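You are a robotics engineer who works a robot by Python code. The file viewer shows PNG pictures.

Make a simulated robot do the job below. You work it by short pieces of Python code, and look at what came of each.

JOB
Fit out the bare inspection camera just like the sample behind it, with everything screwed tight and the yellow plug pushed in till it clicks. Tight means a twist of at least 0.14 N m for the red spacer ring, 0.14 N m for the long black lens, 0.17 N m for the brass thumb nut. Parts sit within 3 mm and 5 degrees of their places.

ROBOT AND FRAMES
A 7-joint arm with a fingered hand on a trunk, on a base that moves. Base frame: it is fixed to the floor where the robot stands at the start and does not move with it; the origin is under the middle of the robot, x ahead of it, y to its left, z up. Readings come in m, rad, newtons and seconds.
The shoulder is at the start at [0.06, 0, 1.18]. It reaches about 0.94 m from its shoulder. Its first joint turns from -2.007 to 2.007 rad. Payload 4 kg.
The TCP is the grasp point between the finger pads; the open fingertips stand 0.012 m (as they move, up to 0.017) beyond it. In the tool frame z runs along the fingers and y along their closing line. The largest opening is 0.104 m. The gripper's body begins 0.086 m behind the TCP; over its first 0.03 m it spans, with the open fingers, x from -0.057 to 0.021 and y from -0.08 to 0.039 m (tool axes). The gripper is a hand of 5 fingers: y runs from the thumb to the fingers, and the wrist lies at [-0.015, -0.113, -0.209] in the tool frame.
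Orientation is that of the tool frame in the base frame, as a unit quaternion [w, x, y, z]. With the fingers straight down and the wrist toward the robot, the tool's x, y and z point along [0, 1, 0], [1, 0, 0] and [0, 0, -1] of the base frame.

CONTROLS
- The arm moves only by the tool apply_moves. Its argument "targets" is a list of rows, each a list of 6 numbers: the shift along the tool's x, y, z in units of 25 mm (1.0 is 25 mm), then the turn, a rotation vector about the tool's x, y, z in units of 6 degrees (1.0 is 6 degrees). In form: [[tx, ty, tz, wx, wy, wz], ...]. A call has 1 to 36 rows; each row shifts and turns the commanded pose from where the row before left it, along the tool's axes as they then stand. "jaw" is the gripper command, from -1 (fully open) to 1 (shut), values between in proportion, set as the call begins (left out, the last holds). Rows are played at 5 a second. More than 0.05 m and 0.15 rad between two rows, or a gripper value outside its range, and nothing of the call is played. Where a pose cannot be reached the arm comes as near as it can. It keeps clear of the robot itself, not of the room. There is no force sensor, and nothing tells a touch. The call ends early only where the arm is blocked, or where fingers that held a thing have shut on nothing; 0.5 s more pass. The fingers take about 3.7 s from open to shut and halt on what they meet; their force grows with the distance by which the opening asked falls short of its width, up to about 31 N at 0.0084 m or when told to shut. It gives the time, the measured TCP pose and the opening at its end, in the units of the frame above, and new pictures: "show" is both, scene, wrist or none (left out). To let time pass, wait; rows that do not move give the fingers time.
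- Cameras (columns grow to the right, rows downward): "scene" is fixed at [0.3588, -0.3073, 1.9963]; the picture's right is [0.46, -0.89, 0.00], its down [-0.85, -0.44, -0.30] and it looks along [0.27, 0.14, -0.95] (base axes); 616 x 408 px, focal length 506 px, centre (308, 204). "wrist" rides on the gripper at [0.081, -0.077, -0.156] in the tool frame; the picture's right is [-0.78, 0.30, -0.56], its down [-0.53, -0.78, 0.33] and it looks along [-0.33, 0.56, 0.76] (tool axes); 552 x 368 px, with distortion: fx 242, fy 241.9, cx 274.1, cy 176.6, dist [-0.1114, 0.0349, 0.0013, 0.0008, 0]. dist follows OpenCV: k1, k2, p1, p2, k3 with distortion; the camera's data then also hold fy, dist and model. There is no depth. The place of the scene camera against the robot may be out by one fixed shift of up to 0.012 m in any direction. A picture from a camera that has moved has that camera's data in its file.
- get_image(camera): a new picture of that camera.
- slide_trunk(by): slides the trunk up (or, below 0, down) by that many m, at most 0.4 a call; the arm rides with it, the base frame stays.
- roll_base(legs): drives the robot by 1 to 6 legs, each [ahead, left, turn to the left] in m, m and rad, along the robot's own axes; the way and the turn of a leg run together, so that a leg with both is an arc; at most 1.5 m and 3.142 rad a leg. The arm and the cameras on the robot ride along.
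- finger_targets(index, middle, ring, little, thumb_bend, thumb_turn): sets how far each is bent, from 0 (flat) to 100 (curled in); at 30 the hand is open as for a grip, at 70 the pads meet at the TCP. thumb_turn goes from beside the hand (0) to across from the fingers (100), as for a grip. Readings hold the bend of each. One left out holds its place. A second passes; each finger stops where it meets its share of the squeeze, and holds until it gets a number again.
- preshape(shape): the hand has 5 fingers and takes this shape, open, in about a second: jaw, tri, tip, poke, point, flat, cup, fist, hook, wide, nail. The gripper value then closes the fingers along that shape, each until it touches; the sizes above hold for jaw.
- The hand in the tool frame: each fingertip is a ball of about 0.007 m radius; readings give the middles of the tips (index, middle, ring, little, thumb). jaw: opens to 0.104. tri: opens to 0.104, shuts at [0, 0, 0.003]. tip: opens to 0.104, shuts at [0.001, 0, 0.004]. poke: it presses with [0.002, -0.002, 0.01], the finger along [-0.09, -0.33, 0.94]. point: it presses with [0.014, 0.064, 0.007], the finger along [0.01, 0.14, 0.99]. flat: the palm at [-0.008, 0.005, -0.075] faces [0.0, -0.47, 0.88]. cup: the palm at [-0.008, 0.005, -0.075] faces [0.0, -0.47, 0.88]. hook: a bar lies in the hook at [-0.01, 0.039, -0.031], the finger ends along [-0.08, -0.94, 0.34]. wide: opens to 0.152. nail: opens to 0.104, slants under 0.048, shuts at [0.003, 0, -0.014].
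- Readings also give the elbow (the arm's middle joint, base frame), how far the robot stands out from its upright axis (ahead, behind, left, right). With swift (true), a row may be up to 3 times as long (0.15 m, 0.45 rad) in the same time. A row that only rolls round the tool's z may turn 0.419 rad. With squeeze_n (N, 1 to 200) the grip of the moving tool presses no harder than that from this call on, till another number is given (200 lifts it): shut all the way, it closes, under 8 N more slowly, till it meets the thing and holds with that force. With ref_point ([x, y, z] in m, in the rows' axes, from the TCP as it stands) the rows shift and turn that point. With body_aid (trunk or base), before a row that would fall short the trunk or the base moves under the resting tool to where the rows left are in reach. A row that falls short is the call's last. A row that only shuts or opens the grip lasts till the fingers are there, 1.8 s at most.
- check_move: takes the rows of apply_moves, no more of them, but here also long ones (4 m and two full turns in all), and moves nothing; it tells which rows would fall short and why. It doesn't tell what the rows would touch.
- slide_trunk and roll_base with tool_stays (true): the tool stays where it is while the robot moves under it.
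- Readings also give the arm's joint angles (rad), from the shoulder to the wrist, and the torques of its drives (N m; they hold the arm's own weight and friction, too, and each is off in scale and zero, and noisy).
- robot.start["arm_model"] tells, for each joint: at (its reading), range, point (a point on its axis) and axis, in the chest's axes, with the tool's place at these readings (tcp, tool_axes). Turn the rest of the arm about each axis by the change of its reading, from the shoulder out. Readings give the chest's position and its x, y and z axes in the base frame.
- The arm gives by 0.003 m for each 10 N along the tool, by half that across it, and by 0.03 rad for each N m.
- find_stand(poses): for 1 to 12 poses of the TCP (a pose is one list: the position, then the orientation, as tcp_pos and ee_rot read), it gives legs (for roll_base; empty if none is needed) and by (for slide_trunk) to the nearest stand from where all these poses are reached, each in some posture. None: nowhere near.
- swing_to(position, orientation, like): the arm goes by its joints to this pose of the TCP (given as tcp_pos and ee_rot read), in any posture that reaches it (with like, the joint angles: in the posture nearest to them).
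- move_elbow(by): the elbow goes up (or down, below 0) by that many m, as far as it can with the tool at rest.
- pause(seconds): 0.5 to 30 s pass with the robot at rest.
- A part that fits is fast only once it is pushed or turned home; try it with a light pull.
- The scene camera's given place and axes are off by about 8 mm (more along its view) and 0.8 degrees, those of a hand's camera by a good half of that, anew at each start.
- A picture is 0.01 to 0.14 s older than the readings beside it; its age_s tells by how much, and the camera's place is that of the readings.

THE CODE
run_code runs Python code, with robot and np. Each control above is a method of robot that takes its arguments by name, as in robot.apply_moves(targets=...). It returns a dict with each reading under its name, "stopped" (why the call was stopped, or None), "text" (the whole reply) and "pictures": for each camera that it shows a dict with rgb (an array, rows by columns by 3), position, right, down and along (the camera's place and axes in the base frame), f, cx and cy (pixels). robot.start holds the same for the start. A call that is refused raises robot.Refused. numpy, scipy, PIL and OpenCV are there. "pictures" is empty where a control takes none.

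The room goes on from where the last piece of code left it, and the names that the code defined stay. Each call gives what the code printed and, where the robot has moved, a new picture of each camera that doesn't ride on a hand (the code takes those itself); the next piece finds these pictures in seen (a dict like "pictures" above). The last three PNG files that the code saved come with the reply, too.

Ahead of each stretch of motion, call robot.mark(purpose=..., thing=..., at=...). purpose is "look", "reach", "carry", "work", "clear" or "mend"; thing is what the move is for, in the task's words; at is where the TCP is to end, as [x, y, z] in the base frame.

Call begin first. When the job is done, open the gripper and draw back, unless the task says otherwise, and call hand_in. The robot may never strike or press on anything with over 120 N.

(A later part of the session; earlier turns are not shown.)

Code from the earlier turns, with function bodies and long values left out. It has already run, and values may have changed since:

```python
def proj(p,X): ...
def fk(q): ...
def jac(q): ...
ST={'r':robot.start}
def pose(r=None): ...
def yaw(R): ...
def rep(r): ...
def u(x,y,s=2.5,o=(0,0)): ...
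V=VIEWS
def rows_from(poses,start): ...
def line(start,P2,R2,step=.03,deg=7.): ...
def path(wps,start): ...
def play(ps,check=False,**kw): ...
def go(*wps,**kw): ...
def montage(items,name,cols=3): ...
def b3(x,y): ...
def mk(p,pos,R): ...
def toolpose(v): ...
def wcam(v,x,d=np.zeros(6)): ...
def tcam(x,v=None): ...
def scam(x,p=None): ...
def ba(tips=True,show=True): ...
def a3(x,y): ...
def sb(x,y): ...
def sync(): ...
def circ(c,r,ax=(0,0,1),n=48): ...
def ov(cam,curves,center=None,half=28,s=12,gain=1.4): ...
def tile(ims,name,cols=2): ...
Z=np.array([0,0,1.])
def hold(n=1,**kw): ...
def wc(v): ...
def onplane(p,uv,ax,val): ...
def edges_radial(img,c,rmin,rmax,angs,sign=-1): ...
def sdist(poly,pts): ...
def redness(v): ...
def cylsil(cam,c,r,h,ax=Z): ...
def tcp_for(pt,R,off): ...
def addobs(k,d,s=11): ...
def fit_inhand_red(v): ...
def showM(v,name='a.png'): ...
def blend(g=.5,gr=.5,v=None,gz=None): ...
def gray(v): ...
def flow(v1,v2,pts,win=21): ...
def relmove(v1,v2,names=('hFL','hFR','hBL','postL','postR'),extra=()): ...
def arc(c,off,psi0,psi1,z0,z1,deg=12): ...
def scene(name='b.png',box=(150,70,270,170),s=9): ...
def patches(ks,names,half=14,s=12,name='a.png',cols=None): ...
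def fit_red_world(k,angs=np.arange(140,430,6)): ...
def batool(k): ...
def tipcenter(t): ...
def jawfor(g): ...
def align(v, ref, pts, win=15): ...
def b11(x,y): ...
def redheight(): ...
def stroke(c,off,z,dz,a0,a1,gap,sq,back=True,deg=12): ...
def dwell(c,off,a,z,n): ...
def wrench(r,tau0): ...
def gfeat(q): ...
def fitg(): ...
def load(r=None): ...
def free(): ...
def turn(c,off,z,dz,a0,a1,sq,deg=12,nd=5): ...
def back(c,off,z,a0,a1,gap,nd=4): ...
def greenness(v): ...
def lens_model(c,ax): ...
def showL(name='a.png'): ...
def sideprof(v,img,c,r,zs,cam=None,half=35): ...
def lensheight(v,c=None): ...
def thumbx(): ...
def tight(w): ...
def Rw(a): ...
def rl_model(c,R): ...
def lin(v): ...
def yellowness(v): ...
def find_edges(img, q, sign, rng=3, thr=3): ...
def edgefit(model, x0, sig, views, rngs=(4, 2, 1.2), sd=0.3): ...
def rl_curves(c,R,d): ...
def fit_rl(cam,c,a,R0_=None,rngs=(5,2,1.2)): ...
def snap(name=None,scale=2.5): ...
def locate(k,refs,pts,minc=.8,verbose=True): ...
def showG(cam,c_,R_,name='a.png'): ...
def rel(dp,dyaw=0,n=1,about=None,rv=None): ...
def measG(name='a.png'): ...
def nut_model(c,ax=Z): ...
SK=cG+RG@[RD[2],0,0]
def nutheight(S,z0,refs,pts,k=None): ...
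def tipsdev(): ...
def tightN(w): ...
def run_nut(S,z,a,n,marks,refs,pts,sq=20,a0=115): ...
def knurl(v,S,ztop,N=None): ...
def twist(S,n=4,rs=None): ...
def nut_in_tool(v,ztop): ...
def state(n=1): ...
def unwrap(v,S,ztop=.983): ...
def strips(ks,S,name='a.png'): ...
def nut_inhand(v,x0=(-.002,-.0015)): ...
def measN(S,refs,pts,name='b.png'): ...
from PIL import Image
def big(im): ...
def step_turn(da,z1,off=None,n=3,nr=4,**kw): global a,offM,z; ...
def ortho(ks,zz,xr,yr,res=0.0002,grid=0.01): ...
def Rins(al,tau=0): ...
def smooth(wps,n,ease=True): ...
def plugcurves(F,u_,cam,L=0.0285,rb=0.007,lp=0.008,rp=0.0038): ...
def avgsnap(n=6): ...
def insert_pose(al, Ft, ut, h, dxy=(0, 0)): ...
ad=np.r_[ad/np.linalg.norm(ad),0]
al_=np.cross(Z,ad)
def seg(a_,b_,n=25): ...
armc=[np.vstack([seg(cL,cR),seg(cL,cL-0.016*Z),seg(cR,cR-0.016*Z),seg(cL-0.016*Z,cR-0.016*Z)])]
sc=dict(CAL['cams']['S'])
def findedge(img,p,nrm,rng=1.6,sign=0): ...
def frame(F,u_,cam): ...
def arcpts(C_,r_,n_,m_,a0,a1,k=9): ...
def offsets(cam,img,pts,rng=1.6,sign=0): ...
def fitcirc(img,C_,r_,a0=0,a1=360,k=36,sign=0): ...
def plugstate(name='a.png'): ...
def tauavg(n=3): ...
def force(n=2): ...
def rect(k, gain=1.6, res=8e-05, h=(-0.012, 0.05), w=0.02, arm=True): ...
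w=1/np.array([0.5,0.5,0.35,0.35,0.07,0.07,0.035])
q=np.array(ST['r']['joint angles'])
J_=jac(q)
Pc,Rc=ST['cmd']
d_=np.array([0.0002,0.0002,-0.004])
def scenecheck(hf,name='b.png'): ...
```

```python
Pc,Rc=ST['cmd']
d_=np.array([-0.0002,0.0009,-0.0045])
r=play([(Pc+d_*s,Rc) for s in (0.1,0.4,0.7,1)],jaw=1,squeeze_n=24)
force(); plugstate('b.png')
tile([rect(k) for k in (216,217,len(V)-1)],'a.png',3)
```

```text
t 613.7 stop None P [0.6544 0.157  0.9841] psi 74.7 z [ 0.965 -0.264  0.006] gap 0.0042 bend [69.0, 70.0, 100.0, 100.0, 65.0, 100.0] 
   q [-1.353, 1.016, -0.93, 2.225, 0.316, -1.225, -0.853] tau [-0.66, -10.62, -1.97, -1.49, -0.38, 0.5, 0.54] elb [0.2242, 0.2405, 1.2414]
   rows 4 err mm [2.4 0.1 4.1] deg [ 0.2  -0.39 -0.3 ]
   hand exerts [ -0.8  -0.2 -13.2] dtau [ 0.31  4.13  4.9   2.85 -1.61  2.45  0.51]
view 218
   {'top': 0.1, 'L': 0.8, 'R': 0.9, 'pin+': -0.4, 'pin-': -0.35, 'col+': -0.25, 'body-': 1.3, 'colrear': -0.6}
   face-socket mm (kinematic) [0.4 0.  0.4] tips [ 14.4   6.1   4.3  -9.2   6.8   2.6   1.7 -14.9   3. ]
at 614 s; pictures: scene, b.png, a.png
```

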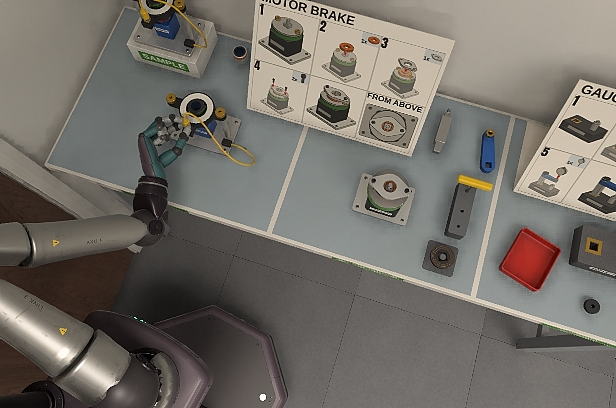

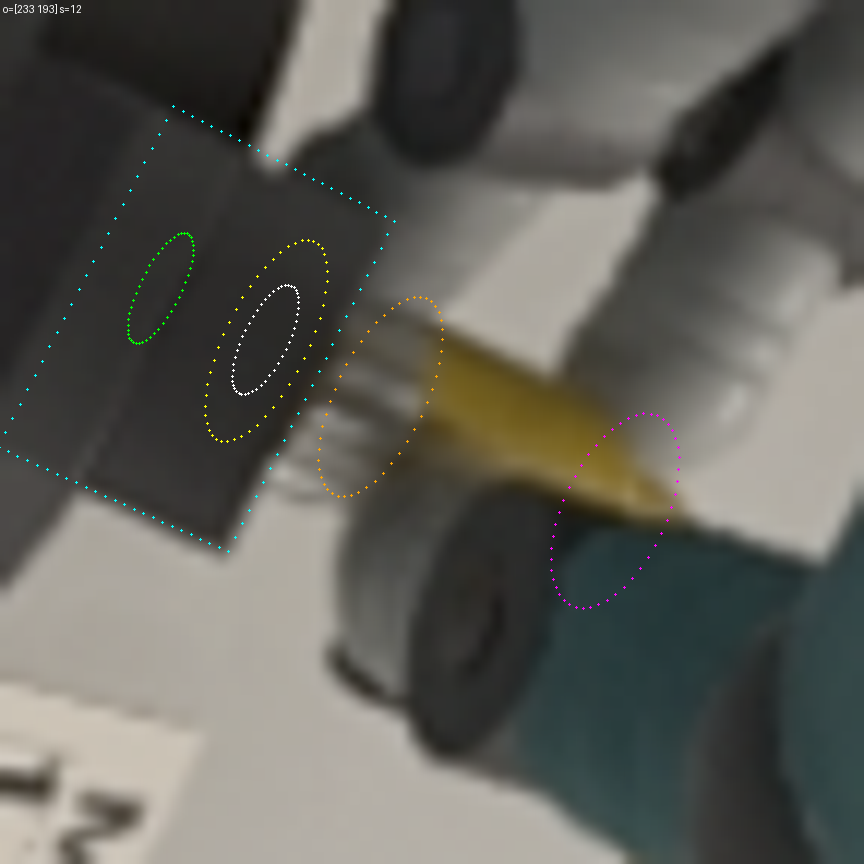

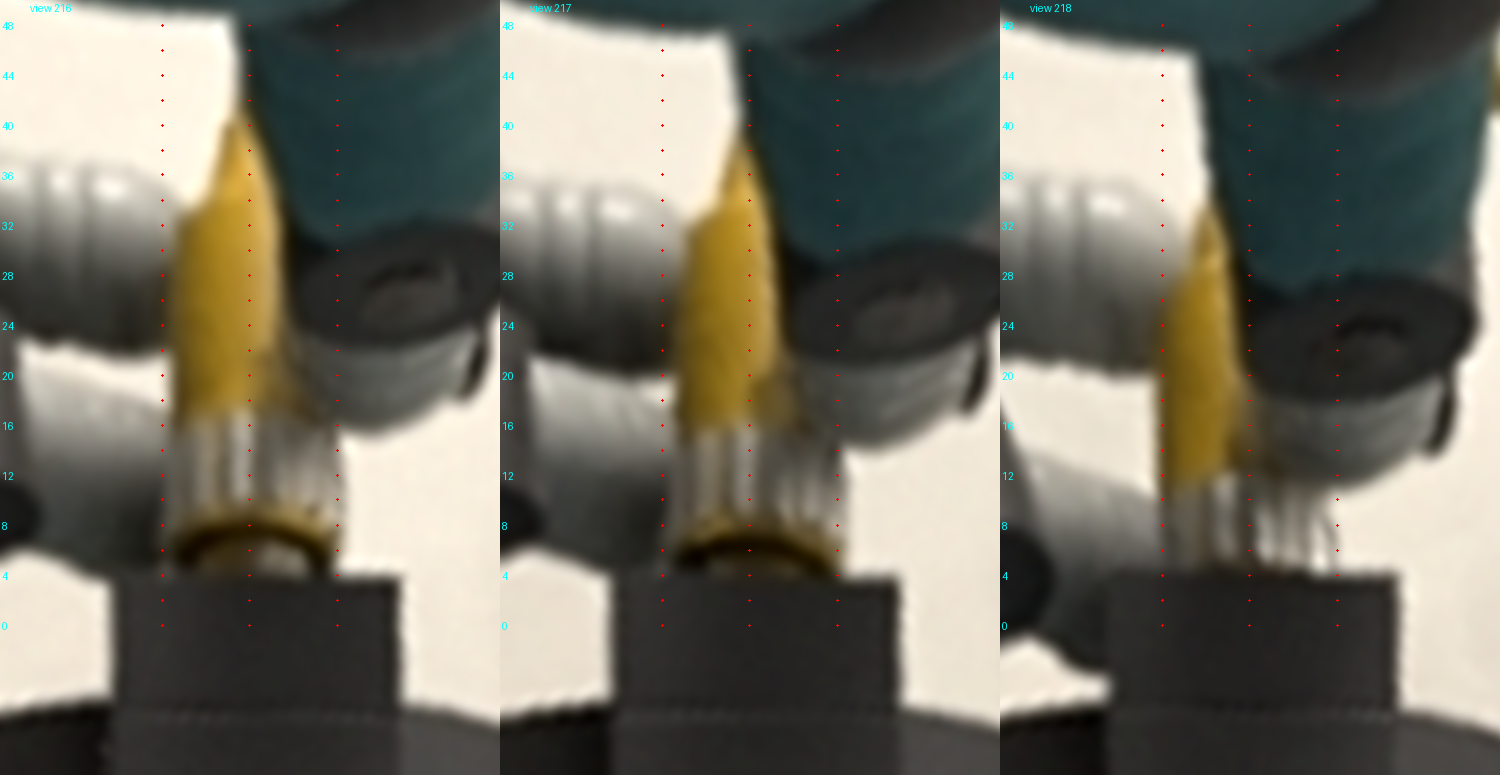

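```python
Pc,Rc=ST['cmd']
d_=np.array([0,0,0.0095])
r=play([(Pc+d_*s,Rc) for s in (0.1,0.3,0.55,0.8,1)],jaw=1,squeeze_n=15)
force(); plugstate('b.png')
tile([rect(k) for k in (217,218,len(V)-1)],'a.png',3)
```

```text
t 615.9 stop None P [0.6518 0.1562 0.9884] psi 74.7 z [ 0.965 -0.264 -0.002] gap 0.0047 bend [69.0, 70.0, 100.0, 100.0, 65.0, 100.0] 
   q [-1.361, 0.993, -0.942, 2.236, 0.293, -1.21, -0.853] tau [0.33, -14.59, -7.24, -4.09, 1.12, -1.36, 0.04] elb [0.2213, 0.2382, 1.2515]
   rows 5 err mm [-0.2 -0.7 -1.1] deg [ 0.1   0.12 -0.28]
   hand exerts [ 0.9 -0.6  2.6] dtau [ 0.46 -0.81 -1.43 -0.41  0.42 -0.37 -0.11]
view 219
   {'top': 0.3, 'L': 0.9, 'R': 1.4, 'pin+': -1.5, 'pin-': 0.4, 'col+': -0.1, 'body-': 0.95, 'colrear': 0.2}
   face-socket mm (kinematic) [-1.4 -0.2  2.4] tips [ 10.6   6.8   3.9  -9.4   6.8   3.5   2.3 -13.6   3. ]
at 616 s; pictures: scene, b.png, a.png
```

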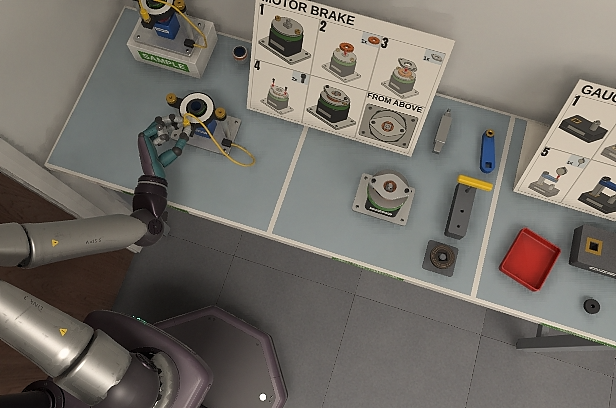

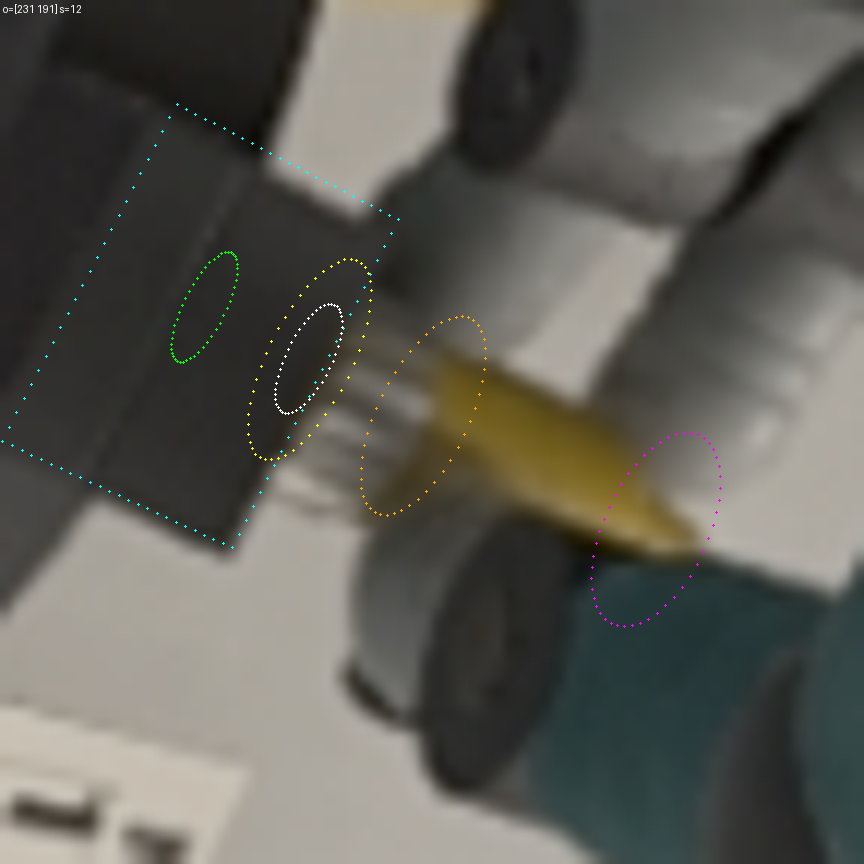

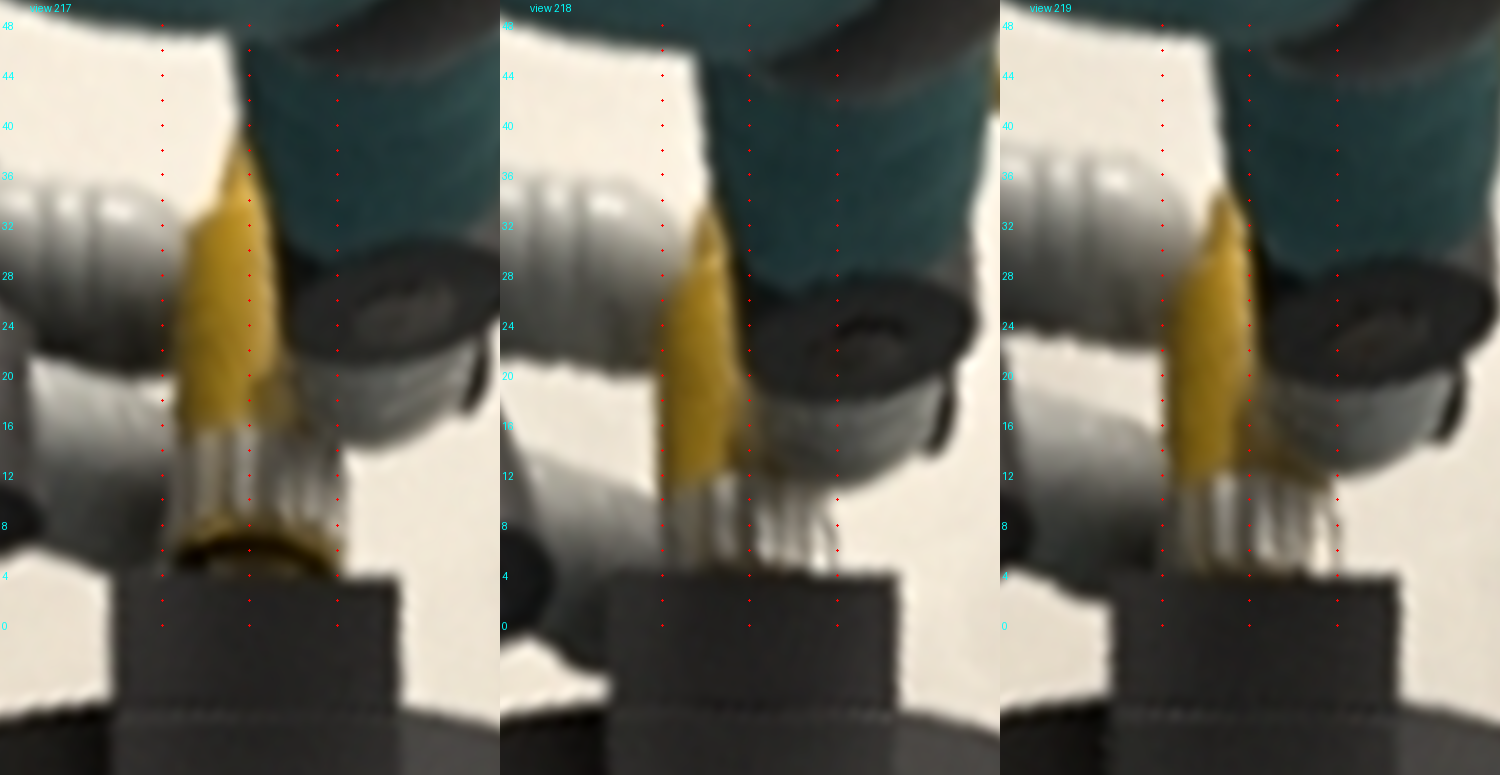

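```python
Pc,Rc=ST['cmd']
d_=np.array([0.0005,0,-0.0095])
r=play([(Pc+d_*s,Rc) for s in (0.2,0.45,0.7,0.88,1)],jaw=1,squeeze_n=20)
force(); plugstate('b.png')
tile([rect(k) for k in (218,219,len(V)-1)],'a.png',3)
```

```text
t 617.8 stop None P [0.6518 0.1579 0.986 ] psi 75.0 z [ 0.966 -0.26   0.011] gap 0.0047 bend [70.0, 70.0, 100.0, 100.0, 65.0, 100.0] 
   q [-1.351, 1.016, -0.927, 2.225, 0.318, -1.232, -0.852] tau [1.26, -9.8, -1.9, -0.22, -0.4, 1.99, 0.53] elb [0.2255, 0.2404, 1.2446]
   rows 5 err mm [-0.7  1.   6. ] deg [ 0.23 -0.73 -0.07]
   hand exerts [  2.9  -2.3 -13.3] dtau [ 1.53  3.53  3.53  3.05 -1.2   2.96  0.37]
view 220
   {'top': 1.8, 'L': 0.4, 'R': 0.9, 'pin+': 0.7, 'pin-': -0.8, 'col+': 1.75, 'body-': 1.9, 'colrear': -0.7}
   face-socket mm (kinematic) [-1.3  1.4 -0.5] tips [ 10.9   6.    4.8 -10.2   7.9   3.1  -0.7 -13.1   3. ]
at 618 s; pictures: scene, b.png, a.png
```

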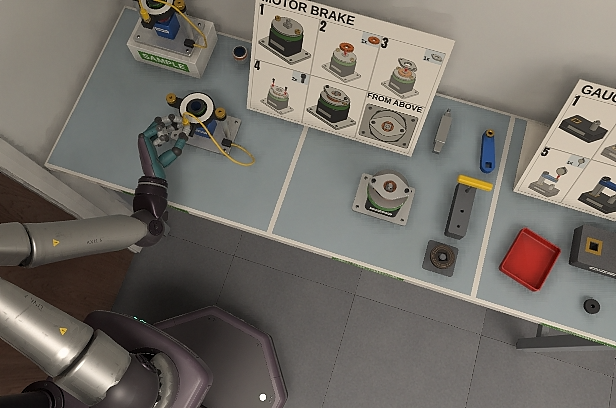

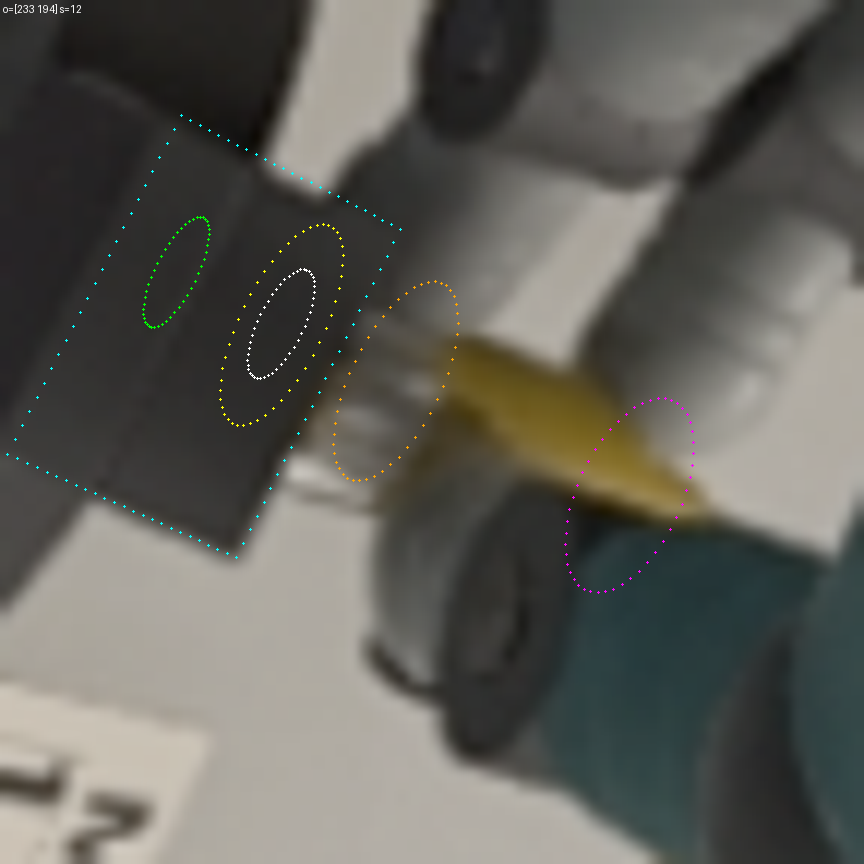

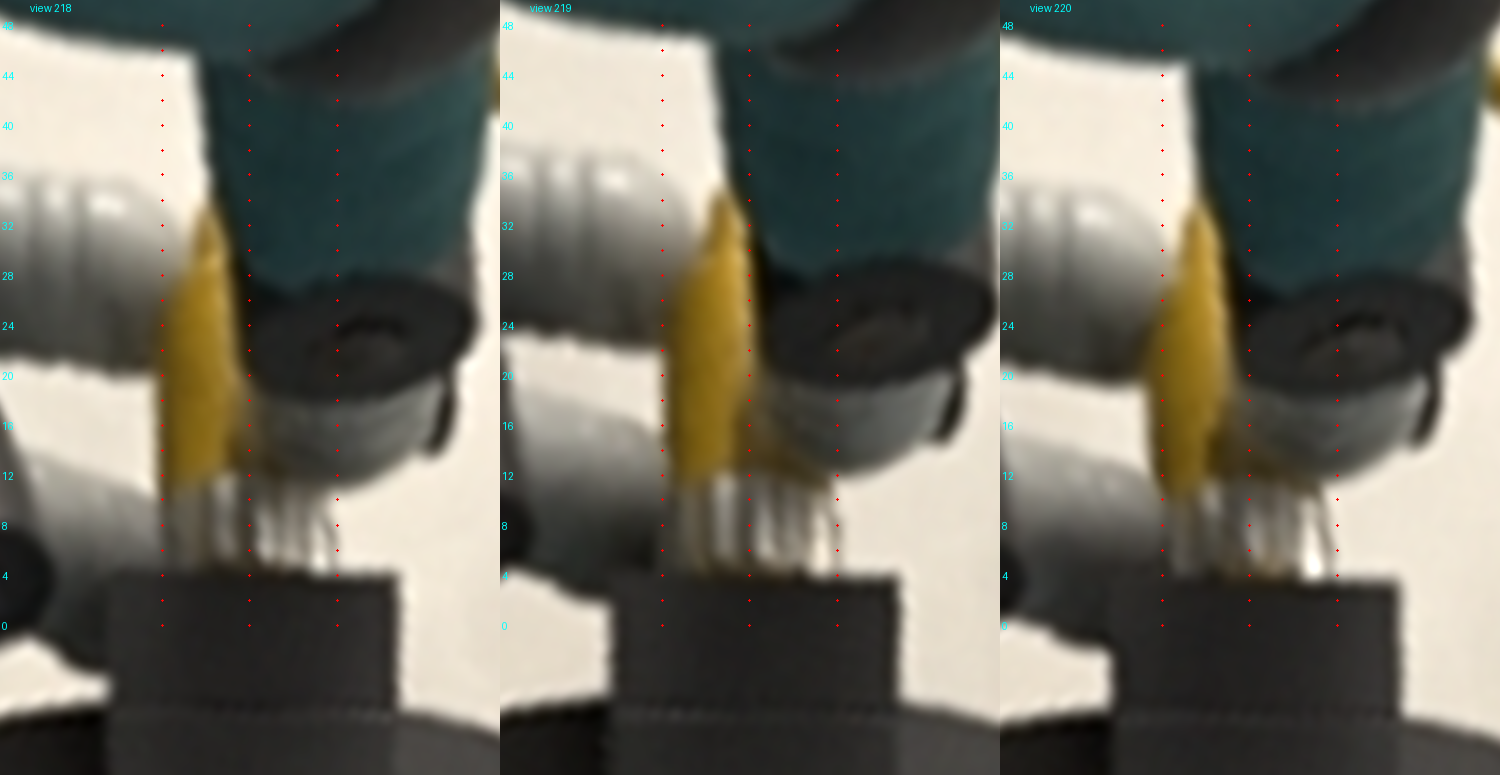

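```python
Pc,Rc=ST['cmd']
d_=np.array([0,-0.0005,0.012])
r=play([(Pc+d_*s,Rc) for s in (0.15,0.4,0.65,0.85,1)],jaw=1,squeeze_n=13)
force(); plugstate('b.png')
tile([rect(k) for k in (219,220,len(V)-1)],'a.png',3)
```

```text
t 619.8 stop None P [0.6523 0.157  0.9895] psi 74.9 z [ 0.965 -0.261 -0.008] gap 0.0056 bend [69.0, 70.0, 100.0, 100.0, 65.0, 100.0] 
   q [-1.358, 0.984, -0.944, 2.236, 0.283, -1.204, -0.853] tau [0.54, -16.12, -8.86, -4.54, 1.97, -2.23, -0.14] elb [0.2205, 0.2335, 1.2549]
   rows 5 err mm [-0.2  0.6 -2.5] deg [-0.02  0.45 -0.11]
   hand exerts [ 1.9 -1.1  7.3] dtau [ 0.85 -2.42 -3.2  -1.46  1.14 -1.15 -0.3 ]
view 221
   {'top': 1.3, 'L': -0.4, 'R': 0.3, 'pin+': 1.2, 'pin-': -0.6, 'col+': -0.6, 'body-': 1.0, 'colrear': -0.75}
   face-socket mm (kinematic) [-1.1  0.2  3. ] tips [  8.9   7.    3.9  -9.1   7.    3.1   1.9 -14.5   2.5]
at 620 s; pictures: scene, b.png, a.png
```

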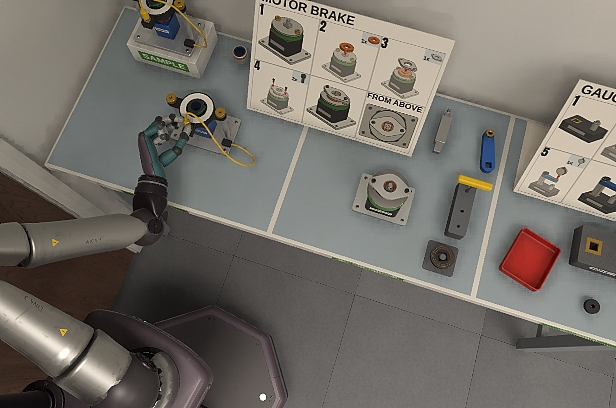

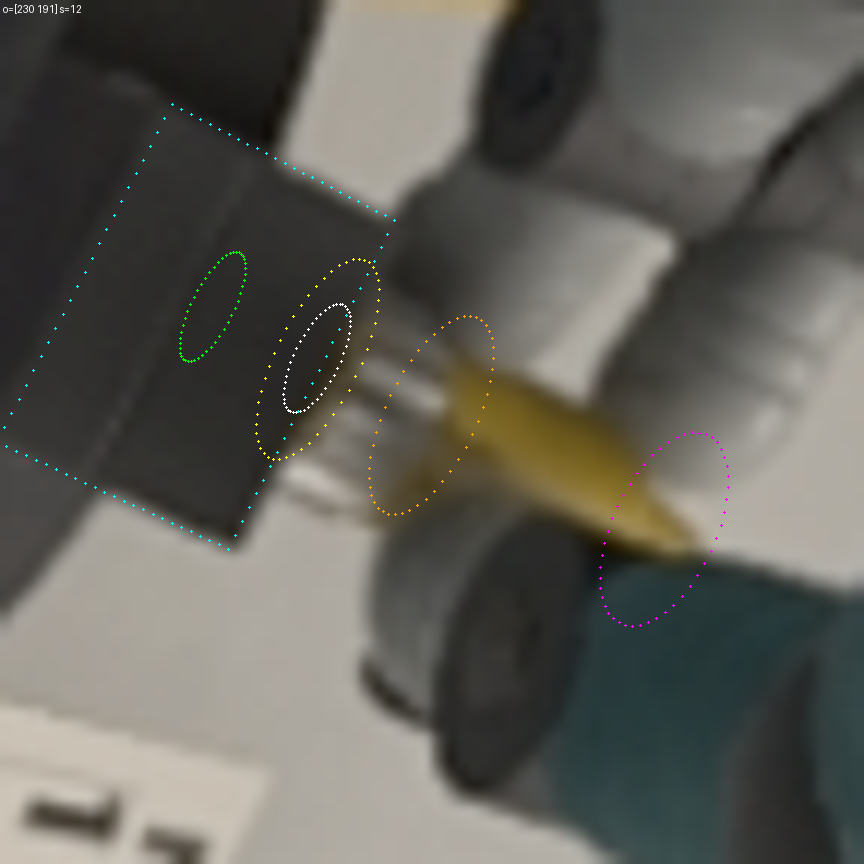

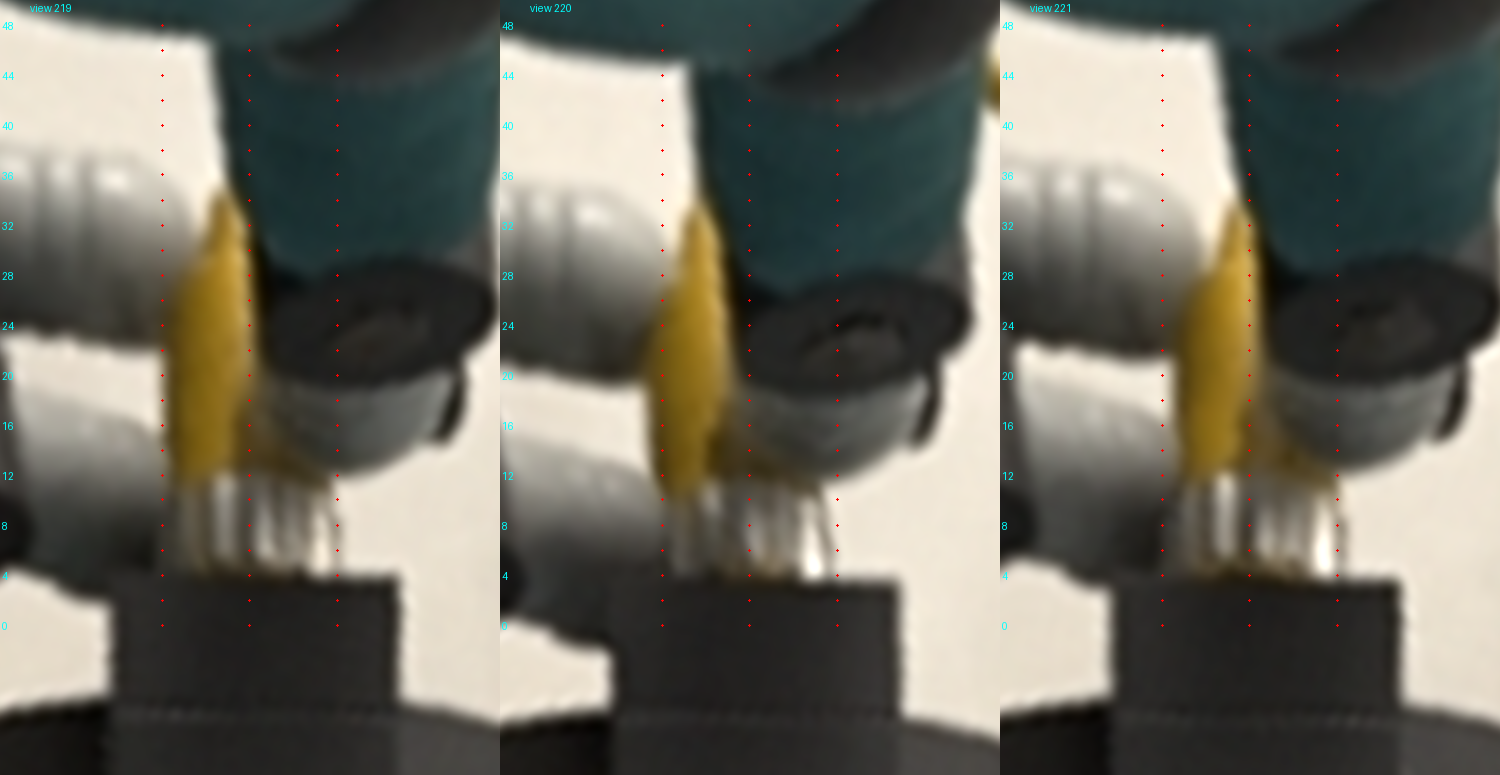

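```python
Pc,Rc=ST['cmd']
Pend=Pc-Rc[:,2]*0.055+np.array([0,0,0.05])
robot.mark(purpose="clear",thing="yellow plug",at=list(map(float,Pend)))
P1=Pc+np.array([0,0,-0.0025])
ps=[(P1,Rc)]*4+[(P1-Rc[:,2]*b+np.array([0,0,h]),Rc) for b,h in ((0.003,0.001),(0.011,0.003),(0.022,0.009),(0.034,0.02),(0.044,0.034),(0.051,0.046),(0.055,0.0525))]
r=play(ps,jaw=jawfor(0.06),squeeze_n=200)
snap(); avgsnap(6)
Image.fromarray(V[-1]['rgb']).resize((1104,736),Image.LANCZOS).save('w.png')
tile([rect(len(V)-1)],'a.png',1)
scenecheck(0.0)
```

```text
t 623.1 stop None P [0.6019 0.1706 1.0395] psi 74.7 z [ 0.965 -0.264 -0.002] gap 0.0597 bend [47.0, 47.0, 95.0, 96.0, 47.0, 99.0] 
   q [-1.611, 0.78, -1.07, 2.36, 0.312, -1.087, -0.981] tau [-0.45, -11.12, -5.0, -3.83, 0.73, -1.09, 0.14] elb [0.151, 0.195, 1.3077]
   rows 11 err mm [ 2.6 -0.  -2.5] deg [ 0.1   0.12 -0.28]
view 222
[[184.5771 122.1468]]
at 623 s; pictures: scene, w.png, a.png, b.png
```

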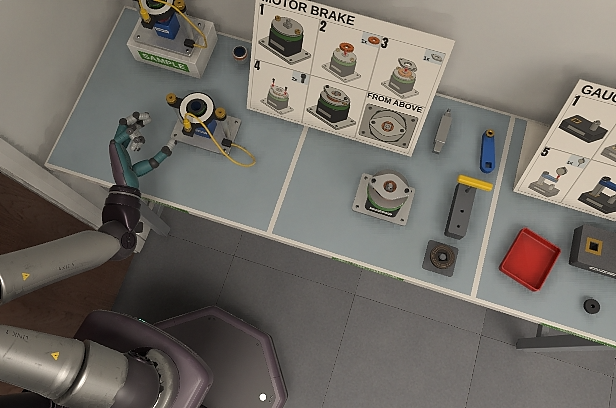

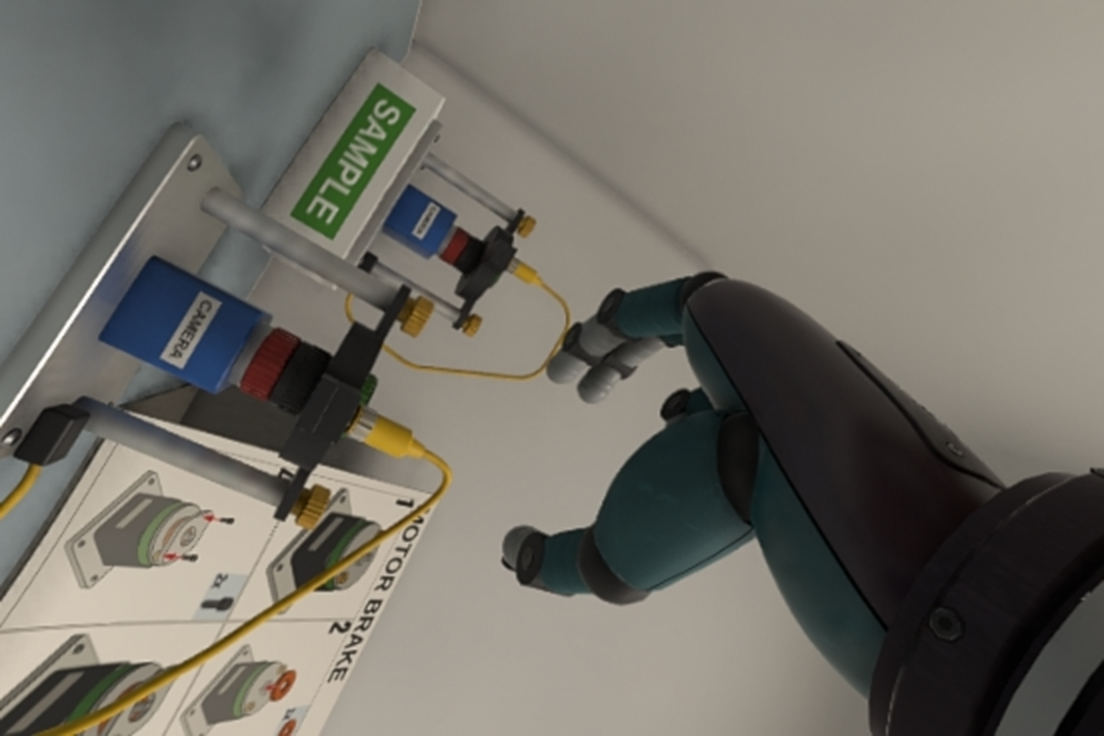

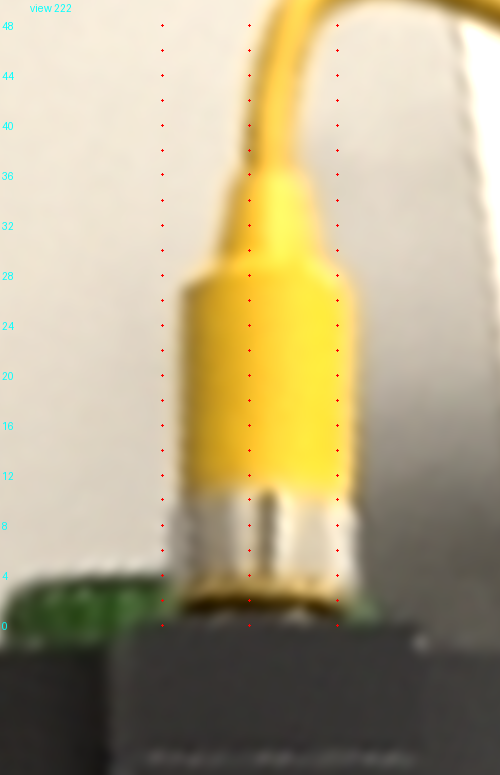

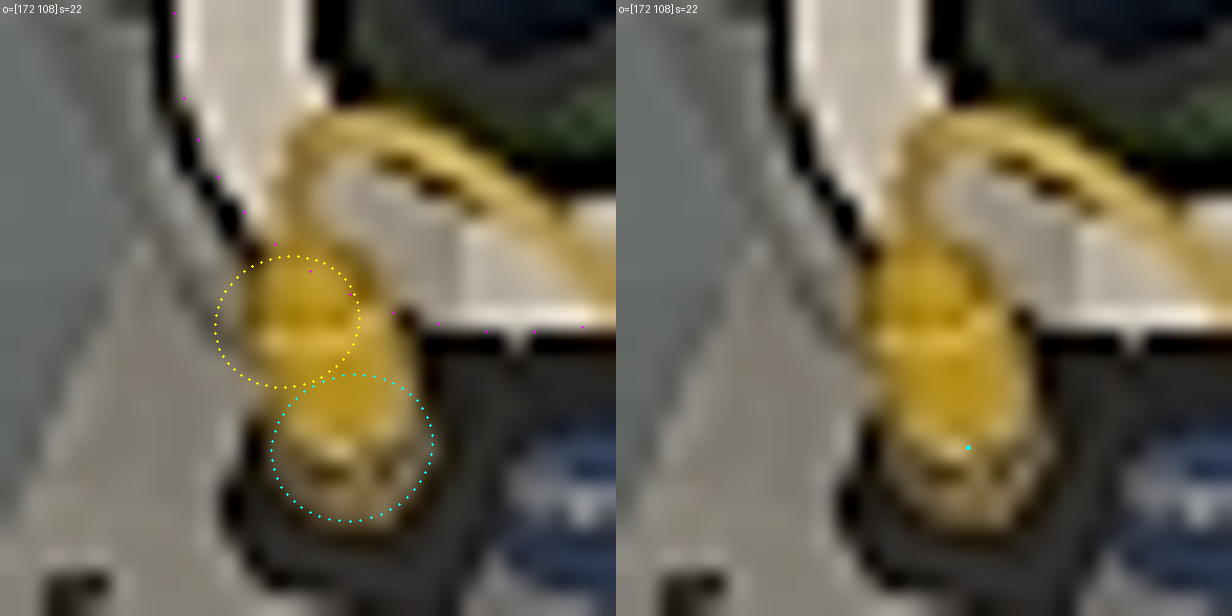

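```python
sc['rgb']=np.clip(np.mean([robot.get_image(camera='scene')['pictures']['scene']['rgb'].astype(float) for _ in range(10)],0),0,255).astype(np.uint8)
so=np.array([-0.0005,0.0009,0])
ims=[]
for tilt in (0,4,8):
    up=Z*np.cos(np.radians(tilt))+ad*np.sin(np.radians(tilt))-al_*0.017
    F=SK+so+[0,0,0.007*np.sin(np.radians(tilt))]
    ims.append(ov(sc,[circ(SK+so,0.008),circ(F+up*0.0285,0.007),circ(F+up*0.0092,0.007),circ(F+up*0.037,0.003)],center=(186,123),half=11,s=20,gain=1.2))
ims.append(ov(sc,[circ(SK+so,0.0001)],center=(186,123),half=11,s=20,gain=1.2))
# the empty socket earlier, for the local offset
c=wc(V[-1])
for tilt in (0,7):
    up=Z*np.cos(np.radians(tilt))+ad*np.sin(np.radians(tilt))-al_*0.017
    F=SK+[0,0,0.007*np.sin(np.radians(tilt))]-al_*0.0012
    ims.append(ov(c,[armc[0]-al_*0.0012,circ(F+up*0.0285,0.007),circ(F+up*0.0092,0.007),circ(F,0.007)],center=np.ravel(proj(c,SK+[0,0,0.014])),half=22,s=10,gain=1.3))
tile(ims,'a.png',3)
im=Image.fromarray(V[-1]['rgb']).resize((552*5,368*5),Image.BICUBIC).rotate(118,Image.BICUBIC,center=(200*5,185*5))
im.crop((200*5-600,185*5-450,200*5+600,185*5+450)).save('b.png')
```

```text
at 623 s; pictures: a.png, b.png
```

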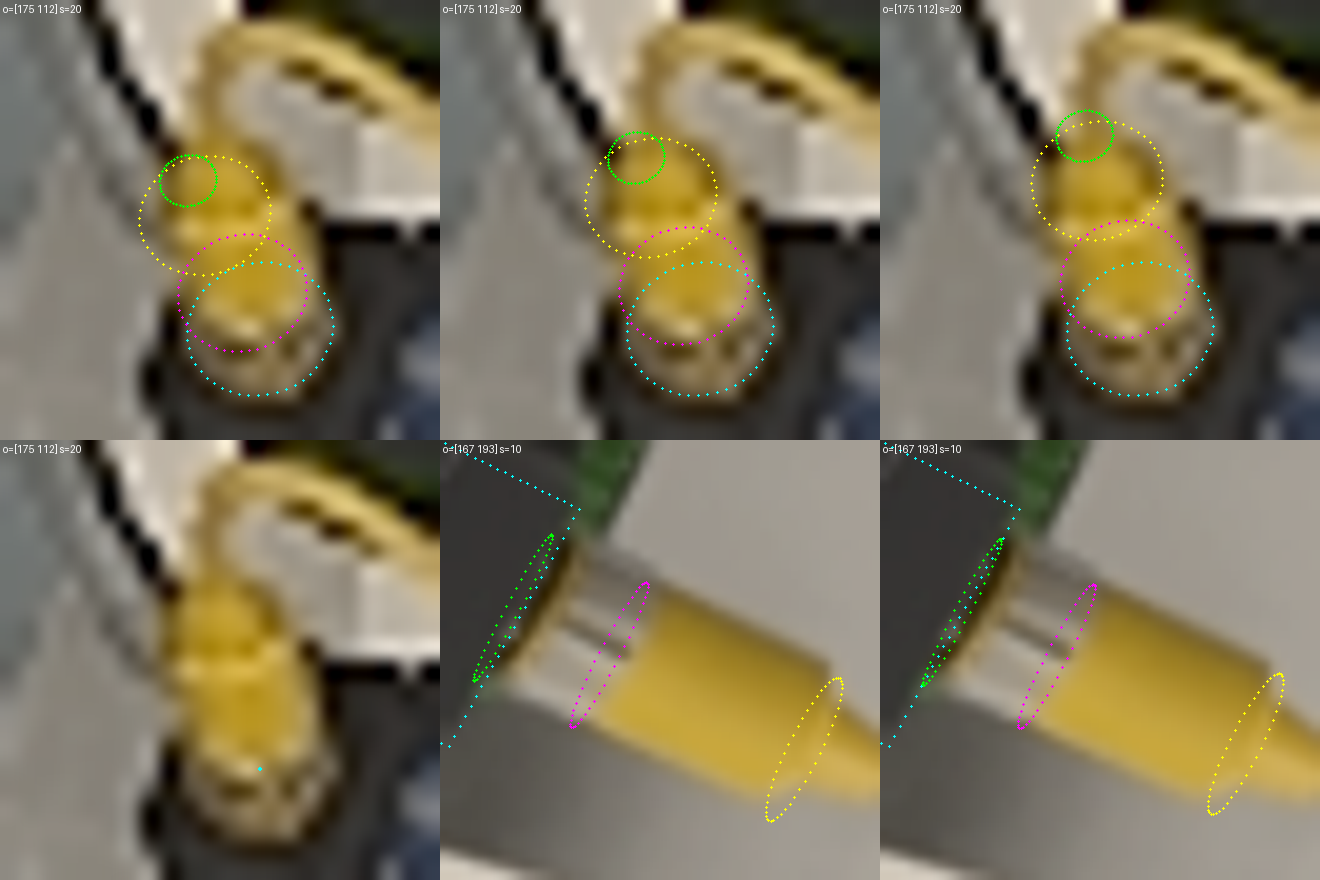

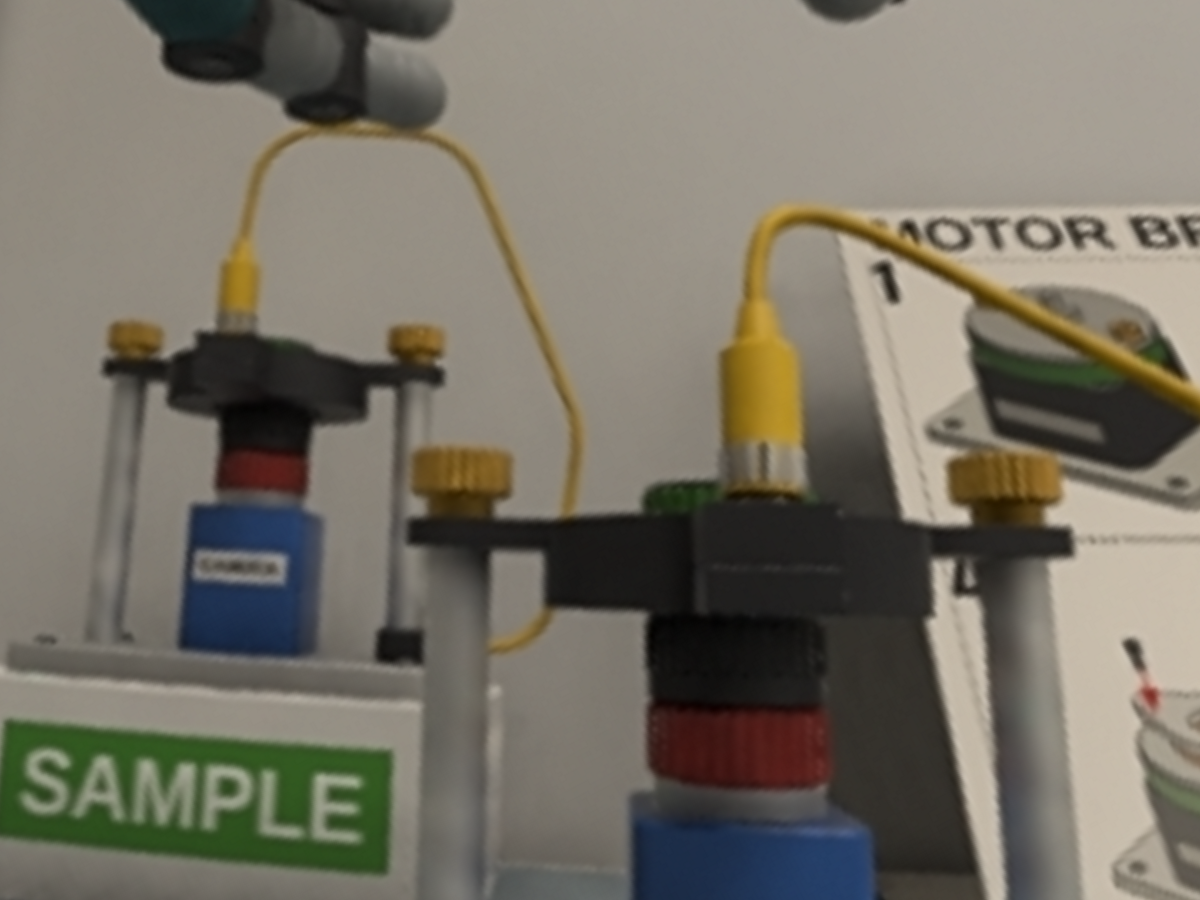

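```python
ut=np.array([np.cos(np.radians(6)),-0.04,np.sin(np.radians(6))]); ut/=np.linalg.norm(ut)
Ft=np.array([0,-0.0033,0.001])+ut*0.018
Ph,Rh=insert_pose(-15,Ft,ut,0.0)      # plug upright and home
Pg=Ph+ad*0.0027-al_*0.0004+np.array([0,0,0.0008])
print(Ph,Pg)
robot.mark(purpose="mend",thing="yellow plug",at=list(map(float,Ph)))
zf=Rh[:,2].copy(); zf[2]=0
ps=smooth([(Pg-zf*0.028+[0,0,0.008],Rh),(Pg-zf*0.006,Rh)],7)+[(Pg-zf*0.003,Rh),(Pg-zf*0.0015,Rh),(Pg-zf*0.0008,Rh)]
r=play(ps,jaw=jawfor(0.028))
dW=np.zeros(3)
TAU0=tauavg(3)
snap(); avgsnap(4)
P_,R__=pose(); print('plug grip point in tool',np.round(R__.T@(SK+ad*0.0027-al_*0.0004+[0,0,0.0188]-P_)*1e3,1))
tile([rect(222),rect(len(V)-1)],'a.png',2)
scenecheck(0.0)
```

```text
[0.6563 0.1549 0.9863] [0.6591 0.1549 0.9871]
t 625.4 stop None P [0.6601 0.1539 0.9878] psi 74.7 z [ 0.96  -0.258 -0.106] gap 0.0263 bend [59.0, 59.0, 95.0, 96.0, 60.0, 100.0] 
   q [-1.335, 0.897, -0.963, 2.224, 0.147, -1.091, -0.826] tau [0.14, -12.91, -5.35, -3.81, 0.71, -1.11, 0.23] elb [0.2238, 0.2176, 1.2777]
   rows 10 err mm [ 1.8 -1.2  0.7] deg [ 0.03  0.11 -0.14]
view 223
plug grip point in tool [ 1.1 -2.5 -0.5]
[[184.5771 122.1468]]
at 626 s; pictures: scene, a.png, b.png
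```

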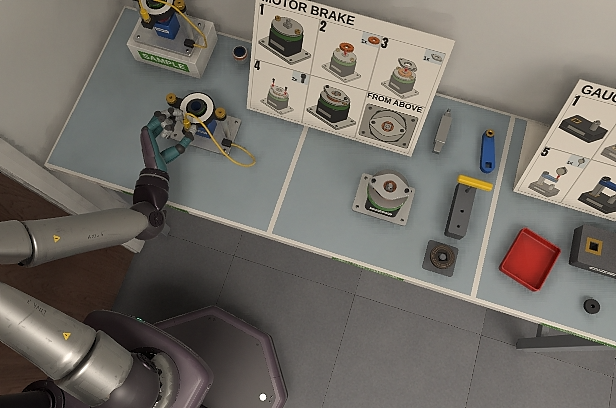

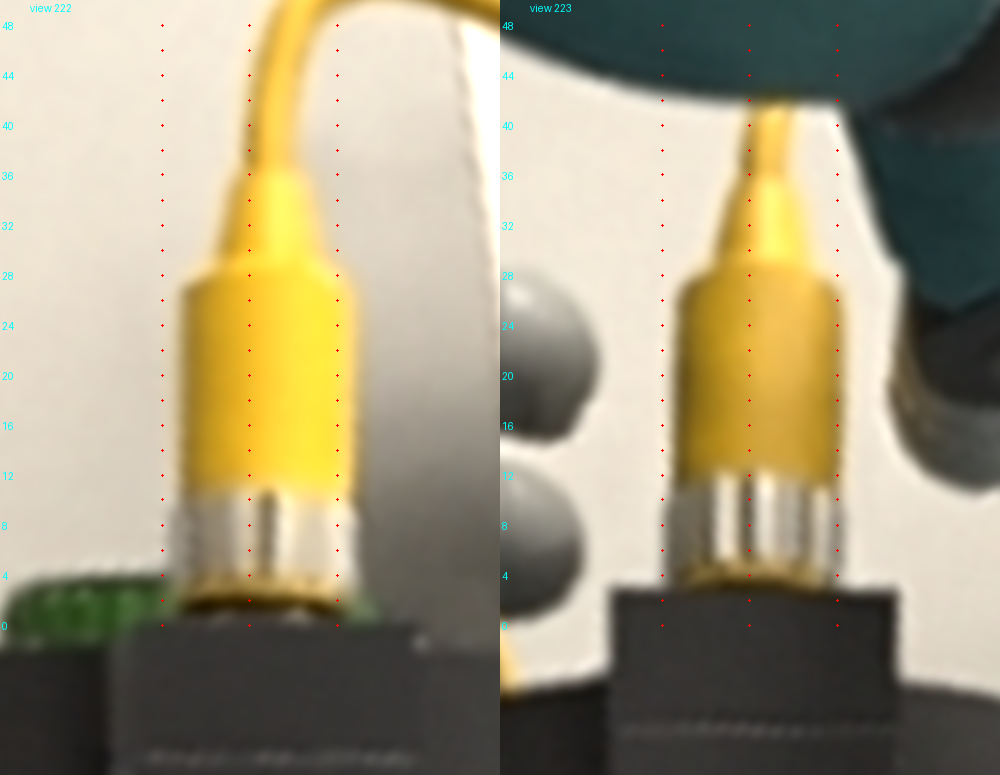

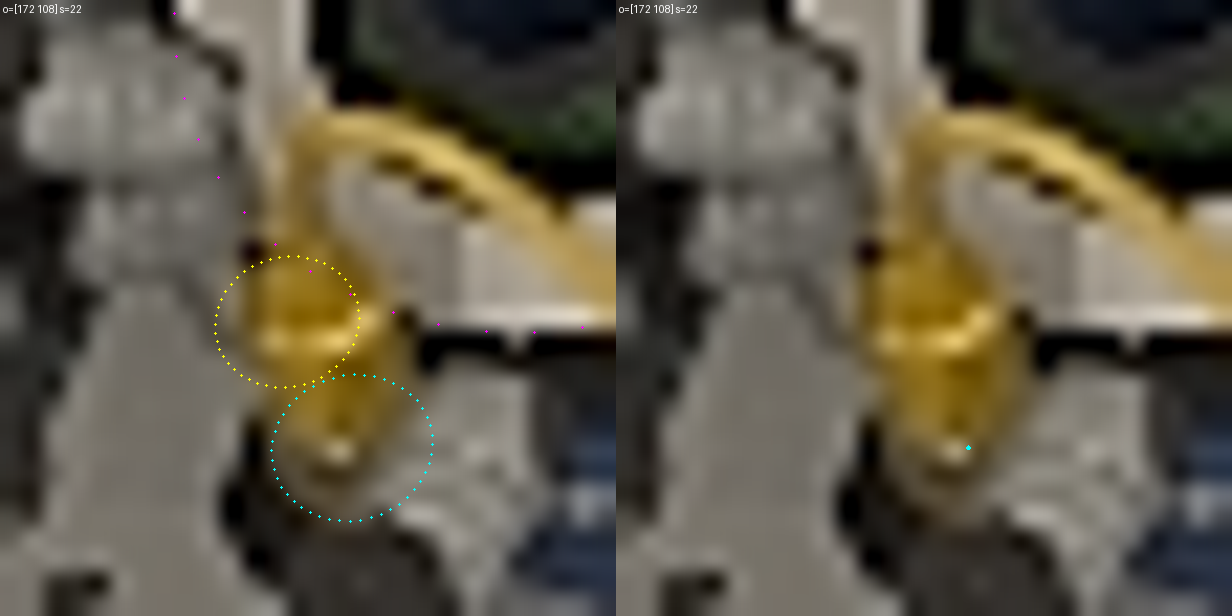

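```python
Pc,Rc=ST['cmd']
P1=Pc-ad*0.0012+al_*0.0003+np.array([0,0,-0.001])
P2=P1-ad*0.003+al_*0.0003+np.array([0,0,-0.0015])
ps=[((Pc+P1)/2,Rc),(P1,Rc),(P1,Rc),(P1,Rc),(P1,Rc)]+[(P1+(P2-P1)*s,Rc) for s in (0.3,0.65,1)]
r=play(ps,jaw=1,squeeze_n=11)
force(3); snap(); avgsnap(4)
P_,R__=pose(); print('TCP - home',np.round((P_-Ph)*1e3,1),np.round(np.array(ST['r']['fingertips'])[[0,1,4]].ravel()*1e3,1))
tile([rect(223),rect(len(V)-1)],'a.png',2)
scenecheck(0.0)
```

```text
t 629.6 stop None P [0.6576 0.1542 0.9855] psi 74.7 z [ 0.961 -0.258 -0.101] gap 0.0077 bend [70.0, 70.0, 100.0, 100.0, 63.0, 100.0] 
   q [-1.34, 0.904, -0.958, 2.231, 0.162, -1.105, -0.829] tau [-2.02, -11.77, -2.45, -1.71, -0.11, -0.09, 0.37] elb [0.2247, 0.2163, 1.2764]
   rows 8 err mm [ 3.5 -0.8  0.9] deg [ 0.15 -0.23 -0.16]
   hand exerts [-4.3  0.6 -5.1] dtau [-1.51  1.35  2.73  1.9  -0.9   0.83  0.21]
view 224
TCP - home [ 1.3 -0.6 -0.7] [  7.8   7.4   4.   -7.9   7.1   2.6  -1.  -14.9   1.3]
[[184.5771 122.1468]]
at 631 s; pictures: scene, a.png, b.png
```

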